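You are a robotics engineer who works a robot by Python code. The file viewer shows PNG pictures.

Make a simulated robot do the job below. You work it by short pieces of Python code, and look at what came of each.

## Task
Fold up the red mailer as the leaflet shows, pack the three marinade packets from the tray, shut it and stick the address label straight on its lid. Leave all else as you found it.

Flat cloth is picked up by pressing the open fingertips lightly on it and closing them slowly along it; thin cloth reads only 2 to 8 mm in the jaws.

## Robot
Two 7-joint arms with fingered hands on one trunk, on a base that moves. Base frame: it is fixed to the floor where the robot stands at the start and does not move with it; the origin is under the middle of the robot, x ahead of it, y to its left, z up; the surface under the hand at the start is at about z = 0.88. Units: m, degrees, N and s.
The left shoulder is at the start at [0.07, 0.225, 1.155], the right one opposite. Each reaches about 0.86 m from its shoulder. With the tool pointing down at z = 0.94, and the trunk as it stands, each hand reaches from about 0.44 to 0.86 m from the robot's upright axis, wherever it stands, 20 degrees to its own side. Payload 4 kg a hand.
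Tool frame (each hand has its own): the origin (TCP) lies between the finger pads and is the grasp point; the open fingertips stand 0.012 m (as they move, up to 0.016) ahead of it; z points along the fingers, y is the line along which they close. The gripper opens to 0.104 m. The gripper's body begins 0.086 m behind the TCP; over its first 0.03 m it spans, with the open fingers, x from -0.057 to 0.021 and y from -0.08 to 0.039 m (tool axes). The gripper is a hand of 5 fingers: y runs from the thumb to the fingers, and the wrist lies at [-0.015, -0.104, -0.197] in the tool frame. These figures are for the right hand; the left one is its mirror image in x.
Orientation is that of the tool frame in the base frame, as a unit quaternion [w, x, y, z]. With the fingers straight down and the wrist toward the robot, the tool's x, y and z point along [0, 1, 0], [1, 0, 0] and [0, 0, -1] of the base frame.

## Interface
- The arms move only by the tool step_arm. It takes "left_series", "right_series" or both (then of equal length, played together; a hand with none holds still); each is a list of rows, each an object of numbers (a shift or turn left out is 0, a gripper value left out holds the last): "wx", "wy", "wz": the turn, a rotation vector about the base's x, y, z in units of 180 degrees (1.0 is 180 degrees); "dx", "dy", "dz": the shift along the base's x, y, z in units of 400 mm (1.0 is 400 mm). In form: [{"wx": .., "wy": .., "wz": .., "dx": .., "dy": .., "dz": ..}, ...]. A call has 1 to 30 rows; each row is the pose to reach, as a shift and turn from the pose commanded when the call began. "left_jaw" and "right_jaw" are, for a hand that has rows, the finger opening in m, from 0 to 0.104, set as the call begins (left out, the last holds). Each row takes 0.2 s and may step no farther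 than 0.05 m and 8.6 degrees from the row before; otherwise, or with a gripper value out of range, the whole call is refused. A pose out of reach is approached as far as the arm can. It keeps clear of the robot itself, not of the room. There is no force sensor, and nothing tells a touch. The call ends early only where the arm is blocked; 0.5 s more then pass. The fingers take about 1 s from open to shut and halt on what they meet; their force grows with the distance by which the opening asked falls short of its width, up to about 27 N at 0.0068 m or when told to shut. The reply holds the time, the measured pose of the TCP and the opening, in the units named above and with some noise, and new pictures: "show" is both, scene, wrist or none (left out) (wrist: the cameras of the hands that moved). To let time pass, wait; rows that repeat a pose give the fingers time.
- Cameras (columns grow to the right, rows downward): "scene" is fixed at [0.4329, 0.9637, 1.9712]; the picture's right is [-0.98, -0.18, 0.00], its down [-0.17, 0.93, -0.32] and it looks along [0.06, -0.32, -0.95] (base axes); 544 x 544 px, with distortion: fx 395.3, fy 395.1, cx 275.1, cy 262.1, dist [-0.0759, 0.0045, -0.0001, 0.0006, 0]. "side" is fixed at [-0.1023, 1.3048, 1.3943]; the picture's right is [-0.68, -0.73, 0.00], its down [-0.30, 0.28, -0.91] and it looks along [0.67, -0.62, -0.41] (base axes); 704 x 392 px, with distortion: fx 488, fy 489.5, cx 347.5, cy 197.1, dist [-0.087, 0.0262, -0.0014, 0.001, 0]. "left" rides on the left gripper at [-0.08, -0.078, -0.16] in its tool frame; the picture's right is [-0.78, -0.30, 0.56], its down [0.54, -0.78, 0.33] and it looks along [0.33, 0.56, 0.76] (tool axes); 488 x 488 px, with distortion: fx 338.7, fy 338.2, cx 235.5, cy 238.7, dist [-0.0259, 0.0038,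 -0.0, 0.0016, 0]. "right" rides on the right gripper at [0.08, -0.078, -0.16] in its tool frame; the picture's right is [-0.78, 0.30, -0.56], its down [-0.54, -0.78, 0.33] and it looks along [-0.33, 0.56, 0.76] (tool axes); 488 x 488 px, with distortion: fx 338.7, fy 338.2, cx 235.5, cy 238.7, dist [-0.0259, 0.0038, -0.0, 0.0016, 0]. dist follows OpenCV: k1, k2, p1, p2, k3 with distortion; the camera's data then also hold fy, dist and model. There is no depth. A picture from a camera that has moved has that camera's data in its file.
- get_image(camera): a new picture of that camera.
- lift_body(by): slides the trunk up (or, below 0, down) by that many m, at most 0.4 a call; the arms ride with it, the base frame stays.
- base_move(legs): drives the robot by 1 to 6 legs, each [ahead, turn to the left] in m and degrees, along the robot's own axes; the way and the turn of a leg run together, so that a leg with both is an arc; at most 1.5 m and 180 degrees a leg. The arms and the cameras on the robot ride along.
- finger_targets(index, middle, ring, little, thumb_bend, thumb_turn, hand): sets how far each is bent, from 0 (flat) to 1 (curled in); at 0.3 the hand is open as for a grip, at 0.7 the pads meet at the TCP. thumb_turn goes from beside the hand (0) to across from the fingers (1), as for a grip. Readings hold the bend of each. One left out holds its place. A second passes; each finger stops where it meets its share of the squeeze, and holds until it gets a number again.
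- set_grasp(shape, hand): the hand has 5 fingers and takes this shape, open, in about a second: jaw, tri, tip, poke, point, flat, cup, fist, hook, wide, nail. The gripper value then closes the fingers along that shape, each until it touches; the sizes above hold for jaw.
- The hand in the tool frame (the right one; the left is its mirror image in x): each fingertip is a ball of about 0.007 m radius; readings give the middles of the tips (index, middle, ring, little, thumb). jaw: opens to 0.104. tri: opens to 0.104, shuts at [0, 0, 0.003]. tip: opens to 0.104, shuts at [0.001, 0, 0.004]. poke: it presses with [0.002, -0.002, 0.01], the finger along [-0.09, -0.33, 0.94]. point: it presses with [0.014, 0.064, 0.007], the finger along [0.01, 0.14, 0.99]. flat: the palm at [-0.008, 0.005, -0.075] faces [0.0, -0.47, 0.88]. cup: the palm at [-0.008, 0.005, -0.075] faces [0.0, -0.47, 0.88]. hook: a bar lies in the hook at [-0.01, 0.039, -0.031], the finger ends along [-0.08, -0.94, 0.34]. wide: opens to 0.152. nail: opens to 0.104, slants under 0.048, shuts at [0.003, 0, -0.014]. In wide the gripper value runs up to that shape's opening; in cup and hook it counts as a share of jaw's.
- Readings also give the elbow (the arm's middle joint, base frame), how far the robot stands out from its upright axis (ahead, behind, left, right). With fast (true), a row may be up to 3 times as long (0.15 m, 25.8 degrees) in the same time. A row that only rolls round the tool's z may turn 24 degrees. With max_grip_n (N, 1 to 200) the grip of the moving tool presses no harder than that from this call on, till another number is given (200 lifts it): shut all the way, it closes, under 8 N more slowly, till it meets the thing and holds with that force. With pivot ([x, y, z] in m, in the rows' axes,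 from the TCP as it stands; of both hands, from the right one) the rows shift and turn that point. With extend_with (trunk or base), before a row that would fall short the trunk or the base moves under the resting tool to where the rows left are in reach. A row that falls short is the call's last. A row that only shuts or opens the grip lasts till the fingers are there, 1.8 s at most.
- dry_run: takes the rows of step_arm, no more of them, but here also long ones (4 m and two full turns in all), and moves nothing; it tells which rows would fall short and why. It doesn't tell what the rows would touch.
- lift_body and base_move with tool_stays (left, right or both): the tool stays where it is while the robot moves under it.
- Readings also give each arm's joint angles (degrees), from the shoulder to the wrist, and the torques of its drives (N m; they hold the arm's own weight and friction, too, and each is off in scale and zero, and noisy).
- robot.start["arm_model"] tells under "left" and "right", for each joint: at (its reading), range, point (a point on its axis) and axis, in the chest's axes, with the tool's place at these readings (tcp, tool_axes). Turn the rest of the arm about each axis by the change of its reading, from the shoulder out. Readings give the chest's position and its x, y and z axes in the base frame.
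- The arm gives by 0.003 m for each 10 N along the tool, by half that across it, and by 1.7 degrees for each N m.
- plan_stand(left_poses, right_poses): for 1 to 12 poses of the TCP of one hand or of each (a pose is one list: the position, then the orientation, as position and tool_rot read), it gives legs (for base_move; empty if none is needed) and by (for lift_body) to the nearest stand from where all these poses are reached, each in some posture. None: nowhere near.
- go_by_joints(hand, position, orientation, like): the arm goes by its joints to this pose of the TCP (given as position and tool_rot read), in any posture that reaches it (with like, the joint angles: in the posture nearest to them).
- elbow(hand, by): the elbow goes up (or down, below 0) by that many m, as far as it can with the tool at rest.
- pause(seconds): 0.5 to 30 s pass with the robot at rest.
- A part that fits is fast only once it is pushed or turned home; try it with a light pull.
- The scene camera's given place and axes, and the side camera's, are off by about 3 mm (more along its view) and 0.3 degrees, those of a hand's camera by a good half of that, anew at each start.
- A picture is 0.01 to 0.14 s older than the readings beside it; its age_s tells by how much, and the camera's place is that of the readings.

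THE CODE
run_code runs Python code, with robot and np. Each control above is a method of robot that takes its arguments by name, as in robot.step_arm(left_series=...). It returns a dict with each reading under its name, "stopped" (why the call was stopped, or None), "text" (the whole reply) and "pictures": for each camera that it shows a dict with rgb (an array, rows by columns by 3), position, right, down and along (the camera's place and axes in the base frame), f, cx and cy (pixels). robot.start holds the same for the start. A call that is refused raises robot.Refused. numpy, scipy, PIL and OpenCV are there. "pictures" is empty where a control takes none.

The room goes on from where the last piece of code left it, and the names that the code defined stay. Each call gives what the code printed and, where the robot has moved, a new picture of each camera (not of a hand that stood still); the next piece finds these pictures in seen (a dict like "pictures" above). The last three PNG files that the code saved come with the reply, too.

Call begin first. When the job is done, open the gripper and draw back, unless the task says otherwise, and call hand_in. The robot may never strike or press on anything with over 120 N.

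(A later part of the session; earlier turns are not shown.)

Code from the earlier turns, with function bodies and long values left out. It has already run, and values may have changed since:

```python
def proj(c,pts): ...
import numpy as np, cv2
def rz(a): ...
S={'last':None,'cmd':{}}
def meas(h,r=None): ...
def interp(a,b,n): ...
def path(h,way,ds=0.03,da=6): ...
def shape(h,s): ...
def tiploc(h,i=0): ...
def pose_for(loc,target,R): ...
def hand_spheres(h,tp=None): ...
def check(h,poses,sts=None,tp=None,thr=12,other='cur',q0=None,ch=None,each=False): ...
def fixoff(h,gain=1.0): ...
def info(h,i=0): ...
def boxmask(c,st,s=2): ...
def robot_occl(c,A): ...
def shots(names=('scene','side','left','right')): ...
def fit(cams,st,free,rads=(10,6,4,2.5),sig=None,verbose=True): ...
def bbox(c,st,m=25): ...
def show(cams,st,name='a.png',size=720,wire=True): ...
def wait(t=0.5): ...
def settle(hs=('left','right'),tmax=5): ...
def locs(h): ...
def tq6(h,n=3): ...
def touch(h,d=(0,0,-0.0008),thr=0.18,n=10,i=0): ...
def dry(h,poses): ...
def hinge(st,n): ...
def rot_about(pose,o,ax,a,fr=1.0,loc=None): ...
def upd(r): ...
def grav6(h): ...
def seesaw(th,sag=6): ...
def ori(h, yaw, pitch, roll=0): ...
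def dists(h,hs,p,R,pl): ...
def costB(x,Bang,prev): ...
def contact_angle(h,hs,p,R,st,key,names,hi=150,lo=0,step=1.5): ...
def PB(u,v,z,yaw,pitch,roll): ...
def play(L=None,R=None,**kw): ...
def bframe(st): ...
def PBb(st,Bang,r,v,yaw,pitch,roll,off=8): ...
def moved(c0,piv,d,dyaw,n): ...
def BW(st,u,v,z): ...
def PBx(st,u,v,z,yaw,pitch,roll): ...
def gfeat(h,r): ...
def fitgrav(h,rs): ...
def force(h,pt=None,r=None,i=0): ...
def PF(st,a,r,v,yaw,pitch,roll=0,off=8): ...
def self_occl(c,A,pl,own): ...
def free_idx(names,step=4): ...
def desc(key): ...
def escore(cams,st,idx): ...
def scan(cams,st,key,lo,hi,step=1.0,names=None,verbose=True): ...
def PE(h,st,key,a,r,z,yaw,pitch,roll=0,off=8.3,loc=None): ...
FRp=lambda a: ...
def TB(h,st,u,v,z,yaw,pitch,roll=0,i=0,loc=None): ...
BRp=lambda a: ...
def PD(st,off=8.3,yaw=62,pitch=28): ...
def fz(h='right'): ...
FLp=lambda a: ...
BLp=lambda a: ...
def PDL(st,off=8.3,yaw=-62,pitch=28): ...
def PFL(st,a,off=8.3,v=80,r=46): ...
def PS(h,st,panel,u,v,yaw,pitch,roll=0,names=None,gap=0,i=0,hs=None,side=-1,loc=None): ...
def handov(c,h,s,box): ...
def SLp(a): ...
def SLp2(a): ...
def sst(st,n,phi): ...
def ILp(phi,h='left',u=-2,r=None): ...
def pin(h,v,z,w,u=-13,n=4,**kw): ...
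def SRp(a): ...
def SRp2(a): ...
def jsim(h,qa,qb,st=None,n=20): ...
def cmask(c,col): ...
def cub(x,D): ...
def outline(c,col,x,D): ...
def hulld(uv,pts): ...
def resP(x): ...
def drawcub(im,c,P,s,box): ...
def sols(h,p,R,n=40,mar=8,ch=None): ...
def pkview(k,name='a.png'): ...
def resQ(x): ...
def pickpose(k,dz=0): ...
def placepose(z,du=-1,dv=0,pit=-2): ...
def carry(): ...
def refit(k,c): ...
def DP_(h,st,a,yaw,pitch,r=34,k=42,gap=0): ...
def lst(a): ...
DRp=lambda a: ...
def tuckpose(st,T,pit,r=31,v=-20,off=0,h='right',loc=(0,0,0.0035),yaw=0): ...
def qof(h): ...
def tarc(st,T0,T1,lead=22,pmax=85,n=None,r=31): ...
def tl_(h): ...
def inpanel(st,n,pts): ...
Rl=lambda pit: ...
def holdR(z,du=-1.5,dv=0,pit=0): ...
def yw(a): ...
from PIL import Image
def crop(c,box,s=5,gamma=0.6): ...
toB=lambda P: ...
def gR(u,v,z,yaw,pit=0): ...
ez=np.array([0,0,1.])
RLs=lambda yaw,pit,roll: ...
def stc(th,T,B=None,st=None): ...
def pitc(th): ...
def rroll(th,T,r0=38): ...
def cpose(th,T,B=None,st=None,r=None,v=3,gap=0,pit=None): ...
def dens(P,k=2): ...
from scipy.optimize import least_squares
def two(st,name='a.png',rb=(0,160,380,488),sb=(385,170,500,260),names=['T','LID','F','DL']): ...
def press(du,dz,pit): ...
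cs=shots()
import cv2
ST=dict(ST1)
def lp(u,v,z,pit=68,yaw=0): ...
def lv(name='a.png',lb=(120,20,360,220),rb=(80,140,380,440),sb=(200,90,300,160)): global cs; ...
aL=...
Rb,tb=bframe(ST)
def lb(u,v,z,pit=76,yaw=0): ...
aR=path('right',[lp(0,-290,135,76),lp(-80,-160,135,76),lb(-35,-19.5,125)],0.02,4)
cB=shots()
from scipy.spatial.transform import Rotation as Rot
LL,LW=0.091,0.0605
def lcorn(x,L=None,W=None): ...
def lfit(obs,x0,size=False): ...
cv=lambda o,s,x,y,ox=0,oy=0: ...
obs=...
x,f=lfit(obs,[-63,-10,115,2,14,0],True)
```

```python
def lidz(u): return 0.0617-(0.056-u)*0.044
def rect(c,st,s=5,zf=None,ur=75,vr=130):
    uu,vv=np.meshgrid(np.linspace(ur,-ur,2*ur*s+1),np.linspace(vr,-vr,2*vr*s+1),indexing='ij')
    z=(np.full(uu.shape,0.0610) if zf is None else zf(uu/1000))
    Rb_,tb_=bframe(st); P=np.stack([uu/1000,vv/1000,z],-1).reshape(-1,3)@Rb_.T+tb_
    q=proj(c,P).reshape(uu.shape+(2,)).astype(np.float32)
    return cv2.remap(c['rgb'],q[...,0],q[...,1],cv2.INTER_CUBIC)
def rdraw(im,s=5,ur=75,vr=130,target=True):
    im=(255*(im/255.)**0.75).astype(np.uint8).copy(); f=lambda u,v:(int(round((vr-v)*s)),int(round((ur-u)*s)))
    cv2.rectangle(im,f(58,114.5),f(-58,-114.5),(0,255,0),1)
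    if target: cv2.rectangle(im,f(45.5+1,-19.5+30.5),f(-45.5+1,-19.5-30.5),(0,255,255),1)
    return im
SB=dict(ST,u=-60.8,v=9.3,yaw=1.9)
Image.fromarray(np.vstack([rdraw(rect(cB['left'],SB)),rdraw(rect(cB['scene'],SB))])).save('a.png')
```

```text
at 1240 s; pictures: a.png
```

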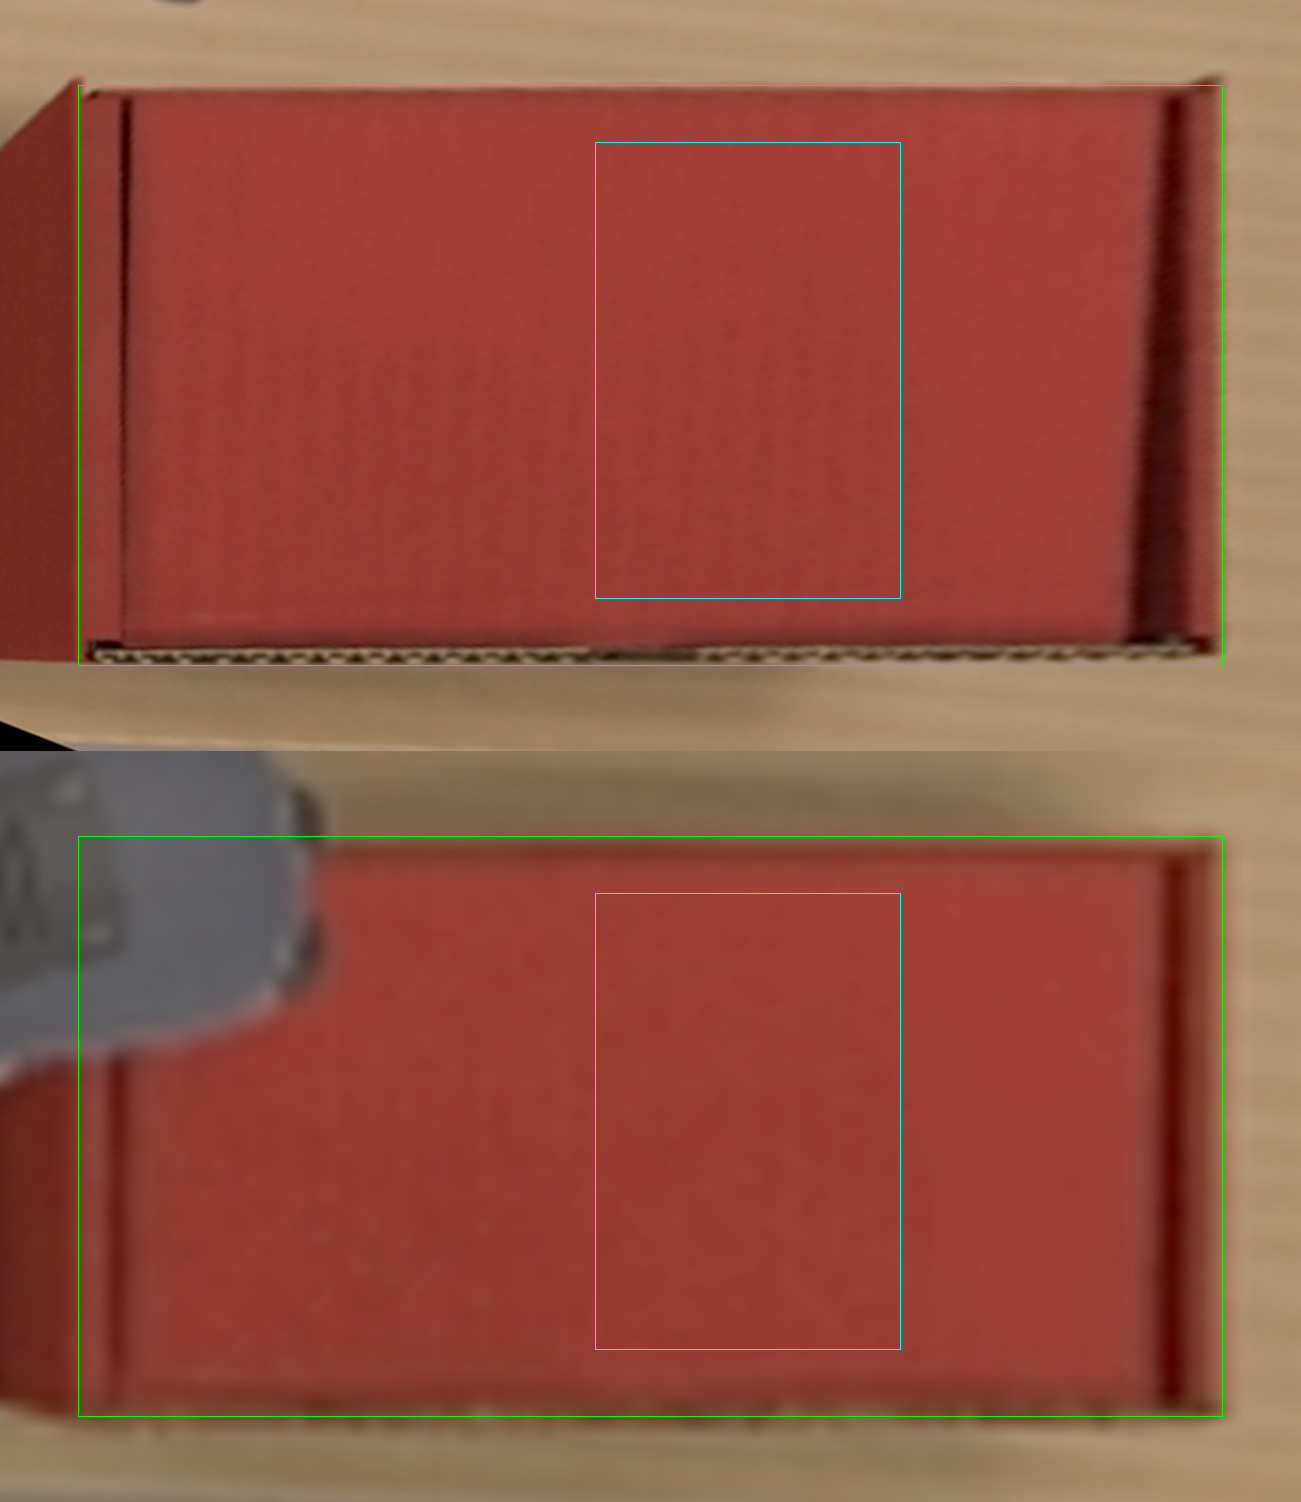

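```python
SB['yaw']=2.05; ST=dict(SB); LL,LW=0.091,0.061
Rb,tb=bframe(SB); eu=Rb[:,0]; ev=Rb[:,1]
def inhand(x):
    p,R_=meas('right'); Rl_=Rot.from_euler('ZYX',x[3:6],degrees=True).as_matrix()
    return R_.T@(np.array(x[:3])/1000-p), R_.T@Rl_
def ltarget(tau,gap,du=0,dv=0,dy=0):
    Rl_=Rot.from_euler('ZYX',[SB['yaw']+dy,tau,0],degrees=True).as_matrix()
    far=BW(SB,46.5+du,-19.5+dv,lidz(0.0465)*1000+gap); c=far-Rl_@np.array([LL/2,0,0])
    return c,Rl_
def handfor(c,Rl_,IH):
    R_=Rl_@IH[1].T; return (c-R_@IH[0],R_)
IH=inhand(x[:6]); print(np.round(IH[0]*1000,1))
t1=handfor(*ltarget(16,5),IH); aR=path('right',[t1],0.008,2)
_=check('right',aR+[handfor(*ltarget(14,0),IH)],ST,thr=20); dry('right',aR); play(R=aR); print(fixoff('right')*1000); wait(0.5)
def lx(c,Rl_): return np.r_[c*1000,Rot.from_matrix(Rl_).as_euler('ZYX',degrees=True)]
def predicted():
    p,R_=meas('right'); return lx(p+R_@IH[0],R_@IH[1])
print(predicted().round(1))
def lview(x,lb=(230,60,480,290),rb=(60,180,360,480),sb=(250,170,350,275),new=True):
    global cs
    if new: cs=shots()
    ims=[]
    for n,b,s in (('left',lb,4),('right',rb,3),('scene',sb,7)):
        im=np.array(crop(cs[n],b,s,0.8)); 
        if x is not None:
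            q=(proj(cs[n],lcorn(x))-b[:2]+0.5)*s-0.5
            for k in q: cv2.drawMarker(im,(int(round(k[0])),int(round(k[1]))),(0,255,0),cv2.MARKER_CROSS,14,1)
        ims.append(Image.fromarray(im))
    A,B_,C=ims; im=Image.new('RGB',(A.width+B_.width,max(A.height,B_.height)+C.height)); im.paste(A,(0,0)); im.paste(B_,(A.width,0)); im.paste(C,(0,max(A.height,B_.height)))
    D=Image.fromarray(rdraw(rect(cs['left'],SB,s=4),s=4)); im.paste(D,(C.width+10,max(A.height,B_.height))); im.save('a.png')
lview(predicted())
```

```text
[ 0.9 -0.9 39.6]
right ik 0.0002 q [ -3  15 -55 100  63  57 -69] {'F': (-1.3, 't2', 5), 'LID': (3.2, 't3', 5), 'T': (3.2, 't3', 5)}
dry: every row is in reach
right fingertips at the last pose, as now bent (base frame): [[0.44, 0.465, 0.975], [0.444, 0.448, 0.975], [0.379, 0.417, 0.983], [0.377, 0.404, 0.984], [0.439, 0.456, 0.965]]
right p [-97.4 -13.4  90.1] err [-2.  -0.2  0.7] ang [ 0.2 -0.1 -0. ] w 0.0 q [ -5  15 -53 104  65  54 -73]
[-1.9879 -0.2363  0.7193]
[-59.3 -10.1  79.3   2.3  16.    0.2]
at 1242 s; pictures: scene, right, side, a.png
```

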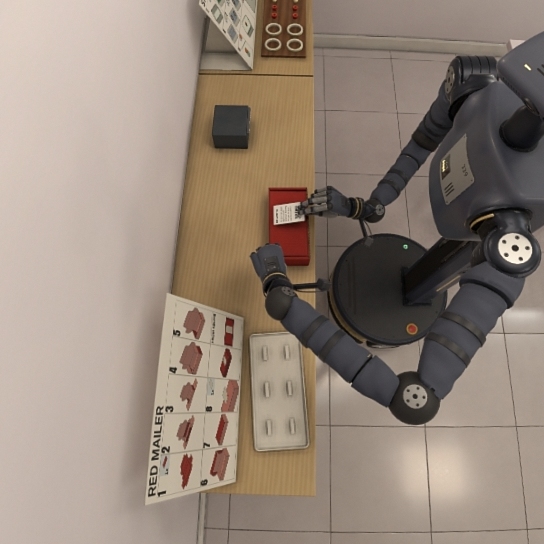

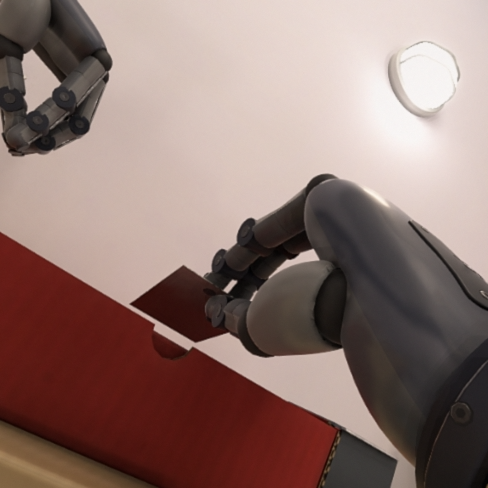

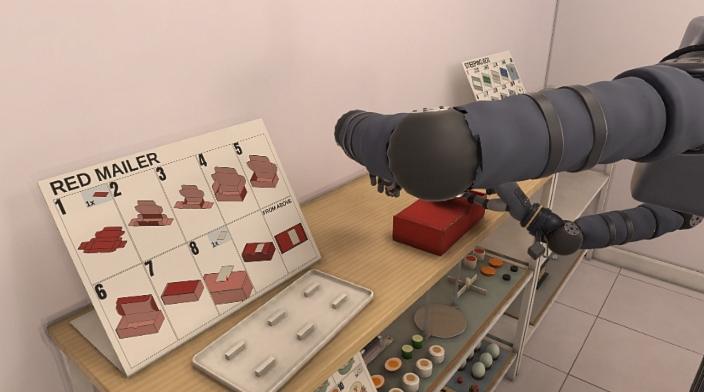

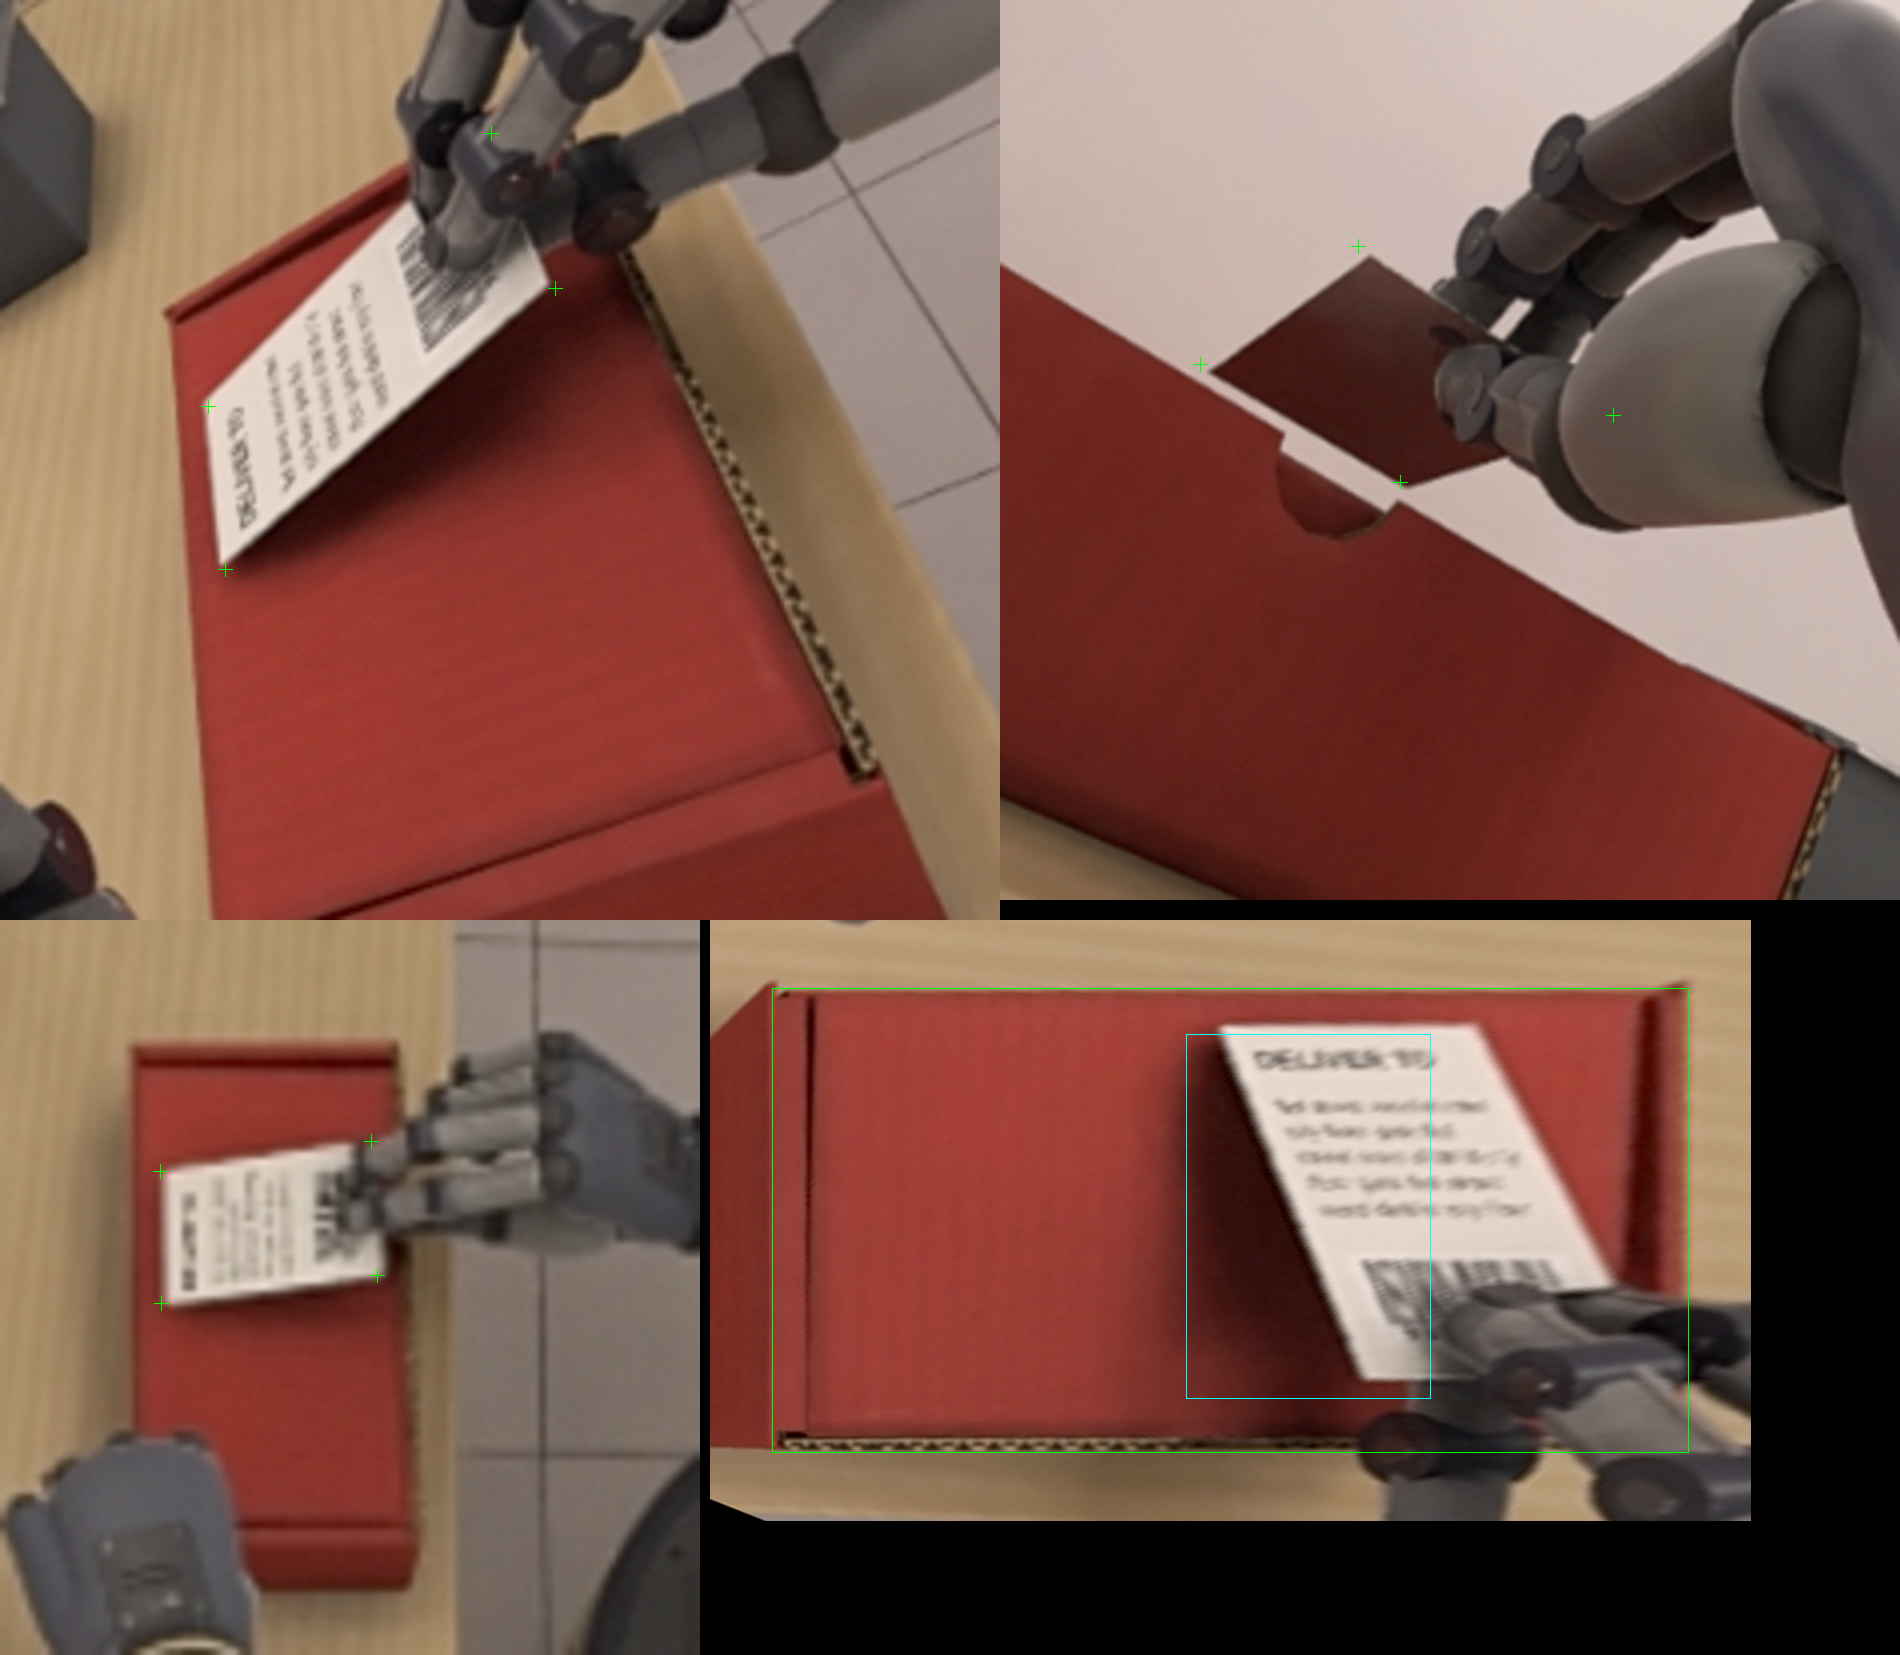

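```python
obs=[(cs['left'],{0:cv((230,60),4,549,286),1:cv((230,60),4,220,566),2:cv((230,60),4,204,403)},1),
     (cs['right'],{0:cv((60,180),3,1369,255,1000),1:cv((60,180),3,1209,371,1000),2:cv((60,180),3,1408,489,1000)},1),
     (cs['scene'],{0:cv((250,170),7,386,1274,0,920),1:cv((250,170),7,166,1306,0,920),2:cv((250,170),7,165,1171,0,920)},1)]
x,f=lfit(obs,predicted()); print(x.round(1),f); print(toB(lcorn(x)) if False else np.round((lcorn(x)-tb)@Rb*1000,1))
shape('left','poke'); wait(1); print([np.round(tiploc('left',i)*1000,1).tolist() for i in range(5)])
hsL=hand_spheres('left')
def pk(u,v,z,yaw=-80,pit=16): return TB('left',SB,u,v,z,yaw,pit)
aL=path('left',[pk(42,70,115),pk(39,-19.5,95)],0.025,5); _=check('left',aL+[pk(39,-19.5,70)],ST,thr=60); dry('left',aL+[pk(39,-19.5,68)])
```

```text
[-58.6 -12.7  79.    2.2  16.1   0.2] [-0.  -0.6  0.5 -0.7  0.6 -0.3 -0.5  0.2 -0.4 -0.1 -0.5 -0.3 -1.5 -0.6
 -0.9 -1.1 -1.  -0.7]
[[-42.4   8.3  91.7]
 [ 45.1   8.6  66.5]
 [ 45.2 -52.4  66.3]
 [-42.2 -52.7  91.5]]
[[-2.0, -1.3, 3.3], [10.0, -3.5, -47.2], [25.2, -6.9, -55.5], [36.6, -9.0, -62.3], [-6.3, -3.1, -41.1]]
left ik 0.0 q [  80   34 -103   91  117  -25  -45] {'base': (59.9, 'iT', 7), 'B': (12.1, 'iT', 7), 'LID': (2.1, 'iT', 7), 'BL': (54.6, 'iT', 0), 'SL': (50.9, 'iT', 0), 'PL': (50.0, 'iT', 1), 'IL': (50.0, 'iT', 1), 'DL': (49.9, 'iT', 1)}
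dry: every row is in reach
left fingertips at the last pose, as now bent (base frame): [[0.511, 0.472, 0.948], [0.516, 0.49, 0.996], [0.529, 0.501, 1.003], [0.539, 0.508, 1.009], [0.503, 0.483, 0.99]]
at 1244 s; pictures: scene, side
```

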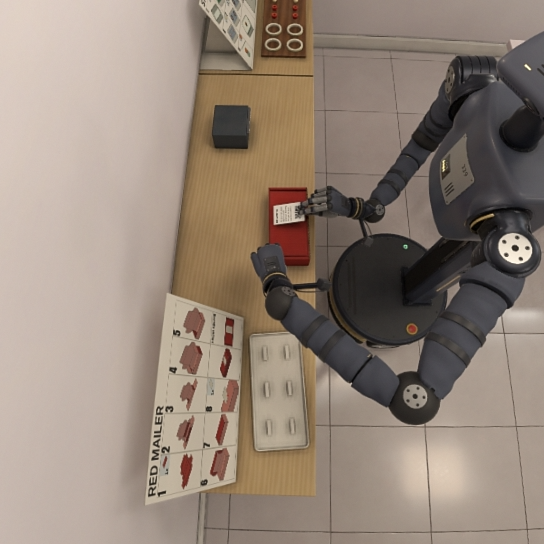

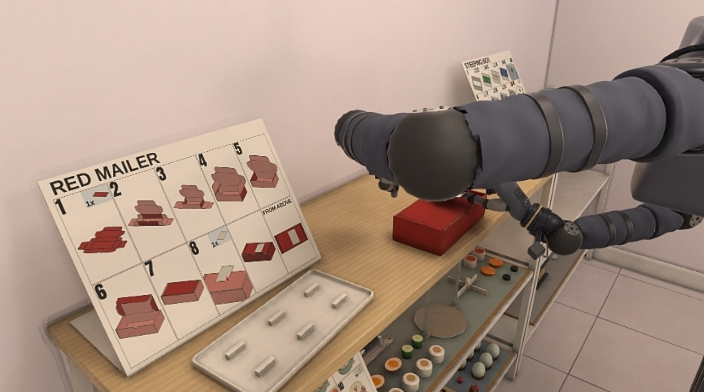

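```python
IH=inhand(x); c0=S['cmd']['right']
play(R=interp(c0,(c0[0]+0.0014*eu+0.0025*ev-0.003*ez,c0[1]),4),quiet=True); wait(0.7)
xp=predicted(); print(np.round((lcorn(xp)-tb)@Rb*1000,1)); lview(xp)
```

```text
[[-42.1   9.7  88.9]
 [ 45.3  10.   63.7]
 [ 45.5 -51.   63.5]
 [-42.  -51.3  88.7]]
at 1246 s; pictures: scene, side, a.png
```

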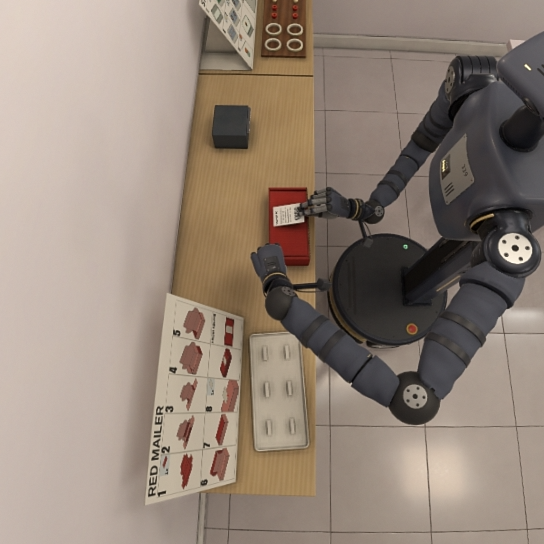

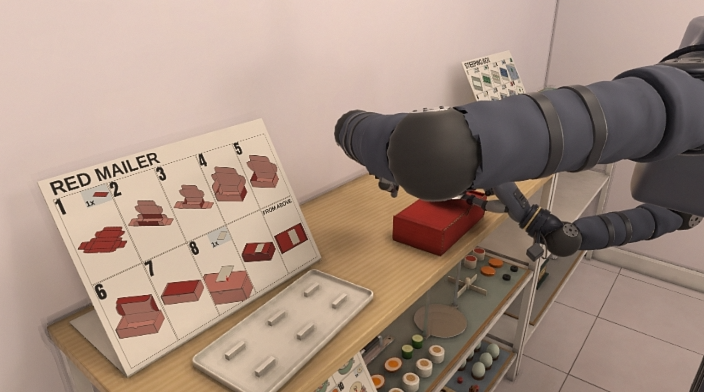

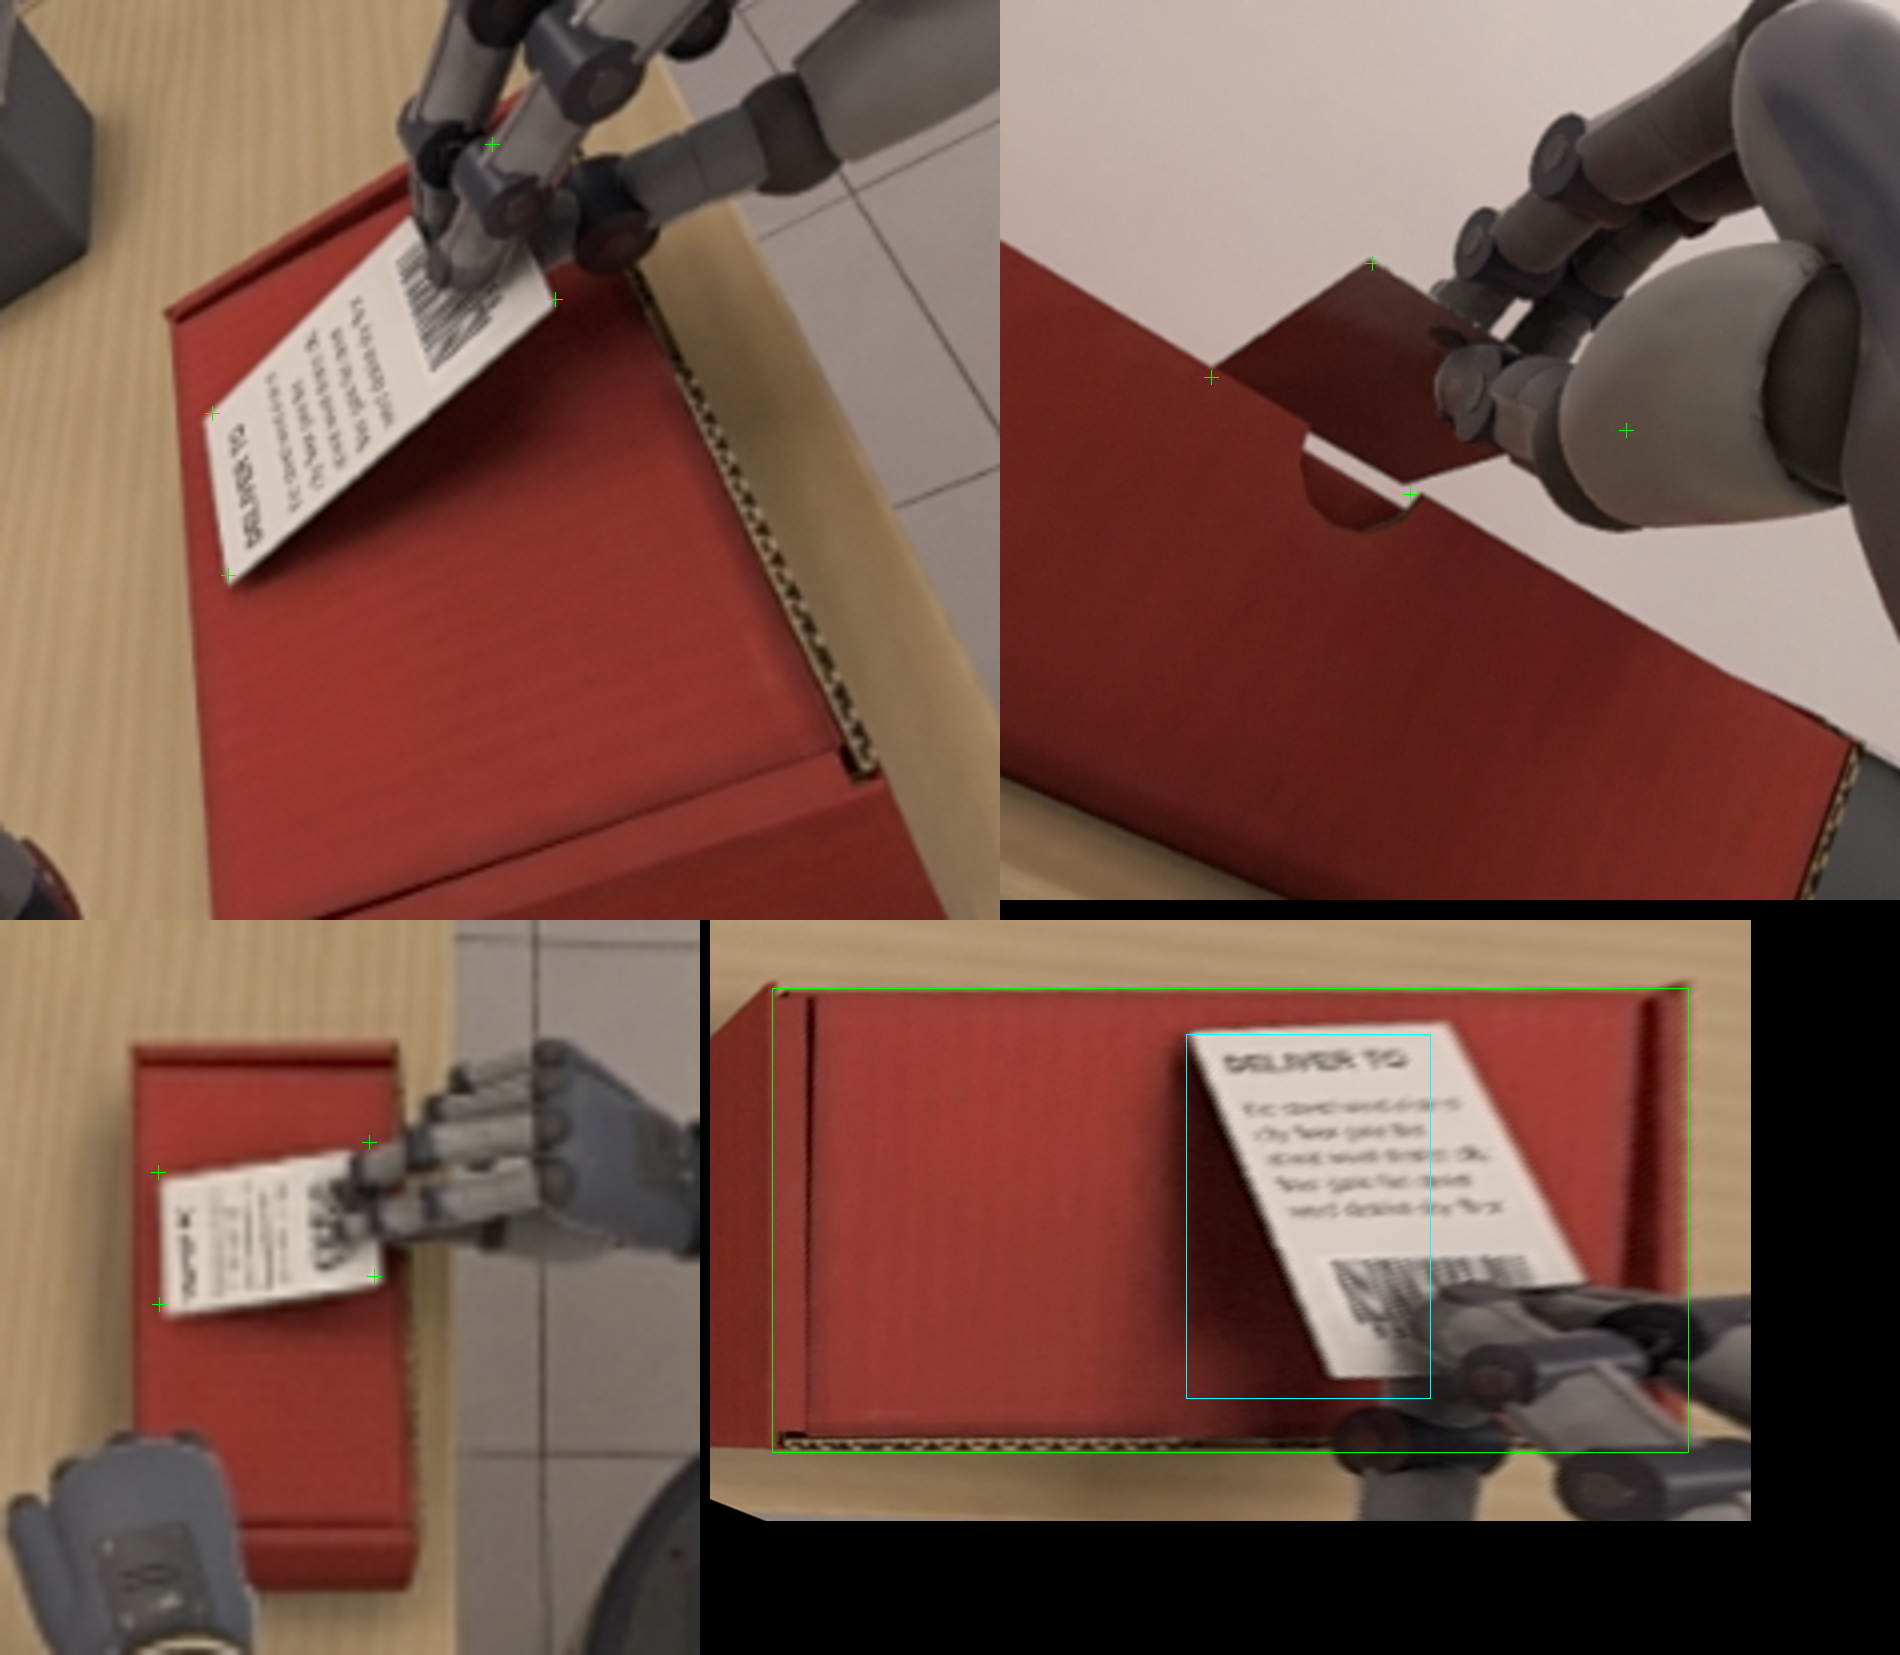

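```python
from scipy.ndimage import map_coordinates
def ledge(cs,x0,cams=('left','right'),rads=(4,2.5,1.5),spec=None,verbose=True):
    x=np.array(x0,float)
    spec=spec or {'left':[(0,1,0.04,0.96),(1,2,0.06,0.94),(2,3,0.04,0.6),(3,0,0.78,0.97)],'right':[(0,1,0.05,0.9),(1,2,0.62,0.95),(2,3,0.05,0.4),(3,0,0.75,0.97)],'scene':[(0,1,0.1,0.9),(1,2,0.1,0.9),(2,3,0.1,0.7)]}
    for rad in rads:
        M=[]
        for n in cams:
            c=cs[n]; g=(c['rgb'][...,1]/255.)**2.2*0+c['rgb'][...,1].astype(float); P=lcorn(x); cen=proj(c,P.mean(0)[None])[0]
            for i,j,a,b in spec[n]:
                for t in np.linspace(a,b,max(4,int((b-a)*24))):
                    q=proj(c,np.array([P[i]*(1-t)+P[j]*t,P[i]*(1-t-0.01)+P[j]*(t+0.01)])); d=q[1]-q[0]; nr=np.array([-d[1],d[0]])/np.linalg.norm(d)
                    if nr@(q[0]-cen)<0: nr=-nr
                    s=np.arange(-rad-1,rad+1.01,0.25); v=map_coordinates(g,[q[0][1]+s*nr[1],q[0][0]+s*nr[0]],order=3)
                    gr=(v[8:]-v[:-8])*(1 if n=='right' else -1); k=np.argmax(gr)
                    if gr[k]<35 or k in (0,len(gr)-1): continue
                    o=0.5*(gr[k-1]-gr[k+1])/(gr[k-1]-2*gr[k]+gr[k+1]-1e-9)
                    M.append((n,i,j,t,q[0]+nr*(s[4+k]+o*0.25),nr))
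        def res(x):
            P=lcorn(x); out=[]
            for n in cams:
                m=[a for a in M if a[0]==n]
                if not m: continue
                q=proj(cs[n],np.array([P[a[1]]*(1-a[3])+P[a[2]]*a[3] for a in m])); out+=[(qq-a[4])@a[5] for qq,a in zip(q,m)]
            return out
        r=least_squares(res,x,loss='soft_l1',f_scale=0.3); x=r.x
    if verbose: print('n',len(M),'rms %.2f'%np.sqrt(np.mean(r.fun**2)),'rel yaw %.2f tau %.1f roll %.2f'%(x[3]-SB['yaw'],x[4],x[5]),np.round((lcorn(x)-tb)@Rb*1000,1).tolist())
    return x
x=ledge(cs,xp); x2=ledge(cs,xp,cams=('left',)); x3=ledge(cs,xp,cams=('left','right','scene'))
```

```text
n 99 rms 0.32 rel yaw 0.92 tau 16.3 roll -1.80 [[-41.6, 10.9, 88.6], [45.8, 12.3, 63.0], [47.3, -48.6, 64.9], [-40.0, -50.0, 90.5]]
n 60 rms 0.06 rel yaw 0.48 tau 16.8 roll -1.70 [[-41.9, 14.4, 91.2], [45.2, 15.1, 65.0], [46.2, -45.8, 66.7], [-40.9, -46.6, 92.9]]
n 152 rms 0.59 rel yaw 0.95 tau 16.4 roll -1.83 [[-41.7, 11.0, 88.7], [45.5, 12.4, 63.0], [47.1, -48.5, 64.9], [-40.2, -50.0, 90.6]]
at 1246 s; pictures: none, as the robot has not moved
```

```python
xa=x.copy(); xa[3]=SB['yaw']+0.7
def move_label(xa,c2,R2,n=5):
    R1=Rot.from_euler('ZYX',xa[3:6],degrees=True).as_matrix(); c1=xa[:3]/1000; Q=R2@R1.T; c0=S['cmd']['right']
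    t=(c2+Q@(c0[0]-c1),Q@c0[1]); return interp(c0,t,n)
ps=move_label(xa,*ltarget(16.0,0.8,du=-0.3,dv=-0.5)); play(R=ps,quiet=True); wait(0.7)
cs=shots(); x=ledge(cs,lx(*ltarget(16,0.8))); x2=ledge(cs,x,cams=('left',)); lview(x,new=False)
```

```text
n 99 rms 0.27 rel yaw 0.32 tau 15.9 roll -0.27 [[-40.4, 11.0, 86.7], [47.1, 11.5, 61.7], [47.5, -49.5, 62.0], [-40.0, -50.0, 87.0]]
n 60 rms 0.07 rel yaw -0.02 tau 16.2 roll -0.28 [[-41.1, 14.3, 89.3], [46.3, 14.2, 63.9], [46.4, -46.8, 64.2], [-41.0, -46.7, 89.6]]
at 1248 s; pictures: scene, right, side, a.png
```

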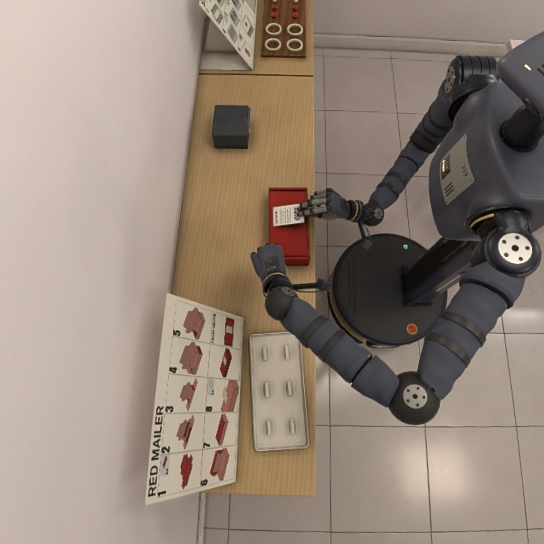

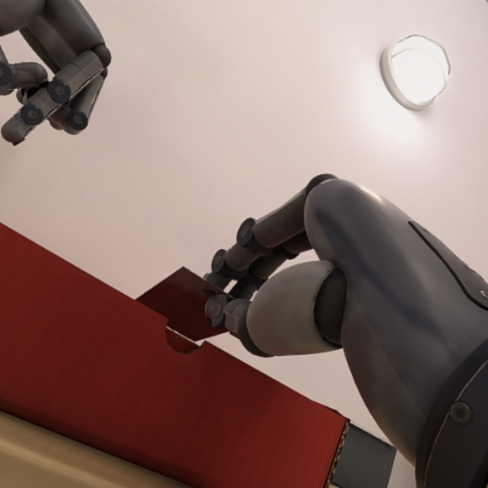

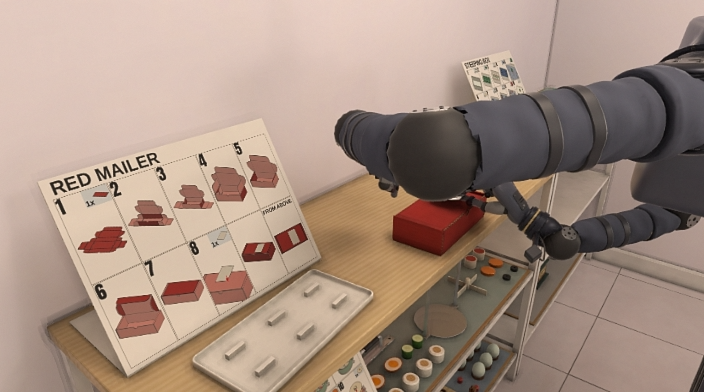

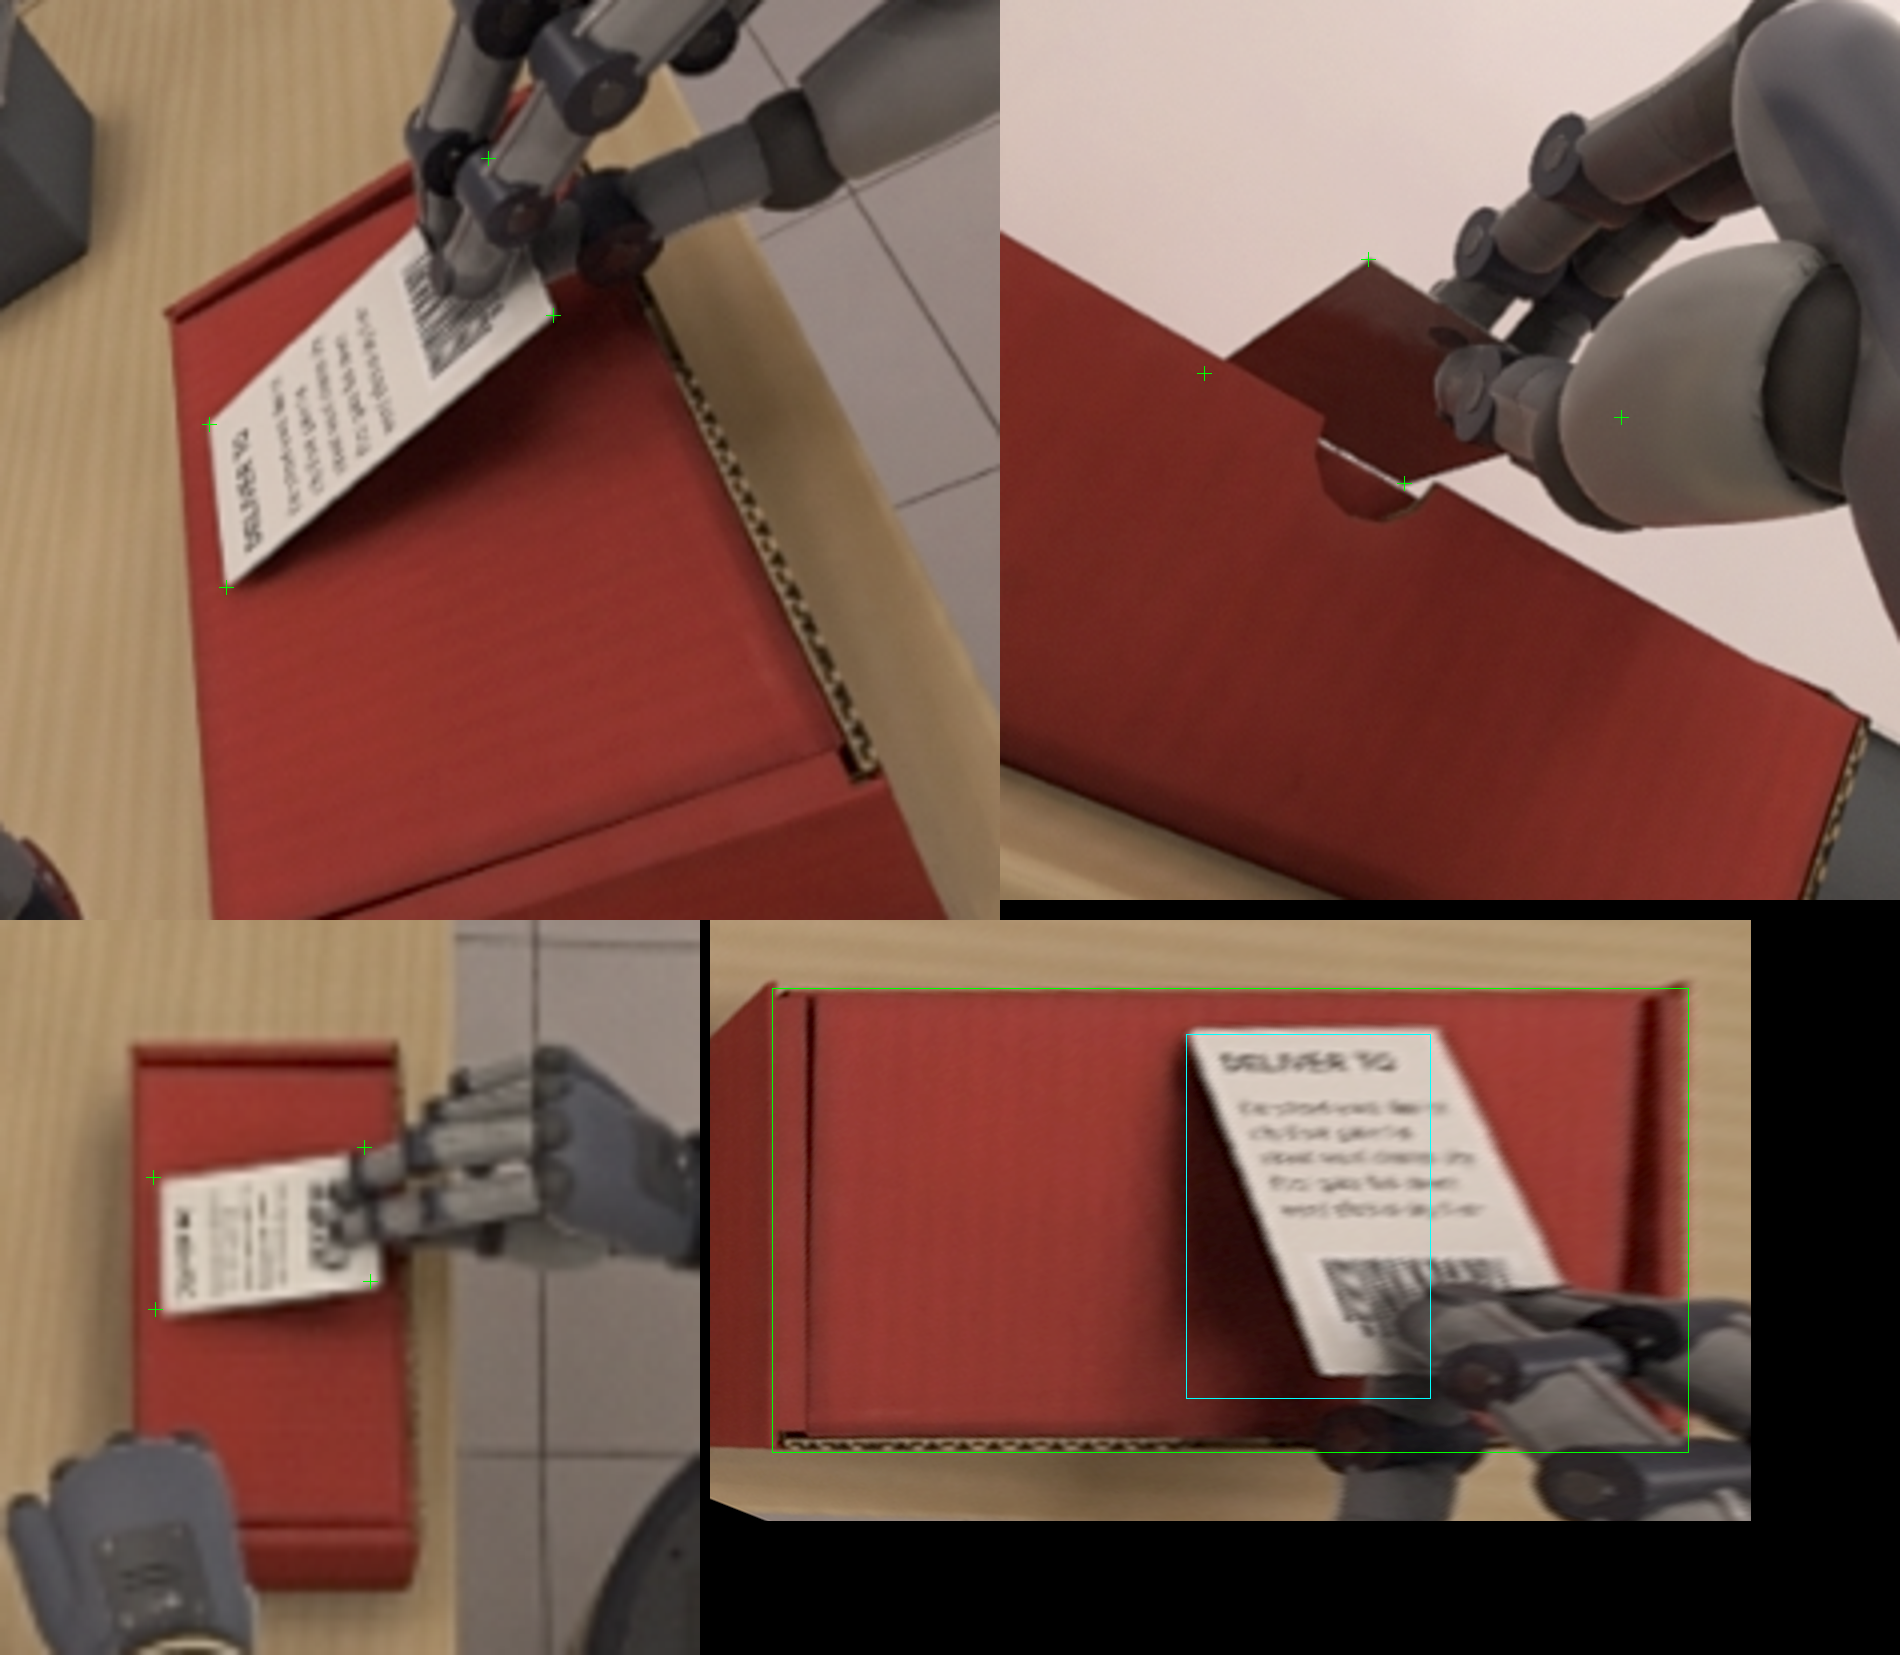

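```python
c0=S['cmd']['right']; lc=np.array([0,0,0.0035]); pin_=c0[0]+c0[1]@lc
Q=Rot.from_rotvec(np.radians(1.5)*ev).as_matrix(); R2=Q@c0[1]; t=(pin_-0.002*ez-0.0007*eu-R2@lc,R2)
print('far end goes',np.round((Q@eu*0.08-eu*0.08)*1000,1)); _=check('right',[t],ST,thr=10)
play(R=interp(c0,t,4),quiet=True); wait(0.7)
cs=shots(); x=ledge(cs,x); x2=ledge(cs,x,cams=('left',)); info('right'); lview(x,new=False)
```

```text
far end goes [-0.  -0.  -2.1]
right ik 0.0002 q [ -4  14 -54 102  66  56 -73] {'F': (3.3, 't2', 0), 'LID': (7.3, 't3', 0), 'T': (7.3, 't3', 0)}
n 90 rms 0.32 rel yaw 0.72 tau 16.0 roll -0.26 [[-42.6, 10.6, 84.8], [44.9, 11.6, 59.7], [45.7, -49.3, 60.0], [-41.7, -50.4, 85.0]]
n 60 rms 0.07 rel yaw 0.33 tau 16.2 roll -0.21 [[-42.9, 13.2, 86.7], [44.5, 13.7, 61.3], [44.9, -47.3, 61.5], [-42.5, -47.8, 86.9]]
right tip [-93.6  -3.1  87.1] loc [9.1 5.7 3.4] err [-0.7 -1.  -0.3] tq [ 4.25 -3.58  0.17  8.32 -1.16  0.12  0.22]
at 1250 s; pictures: scene, side, a.png
```

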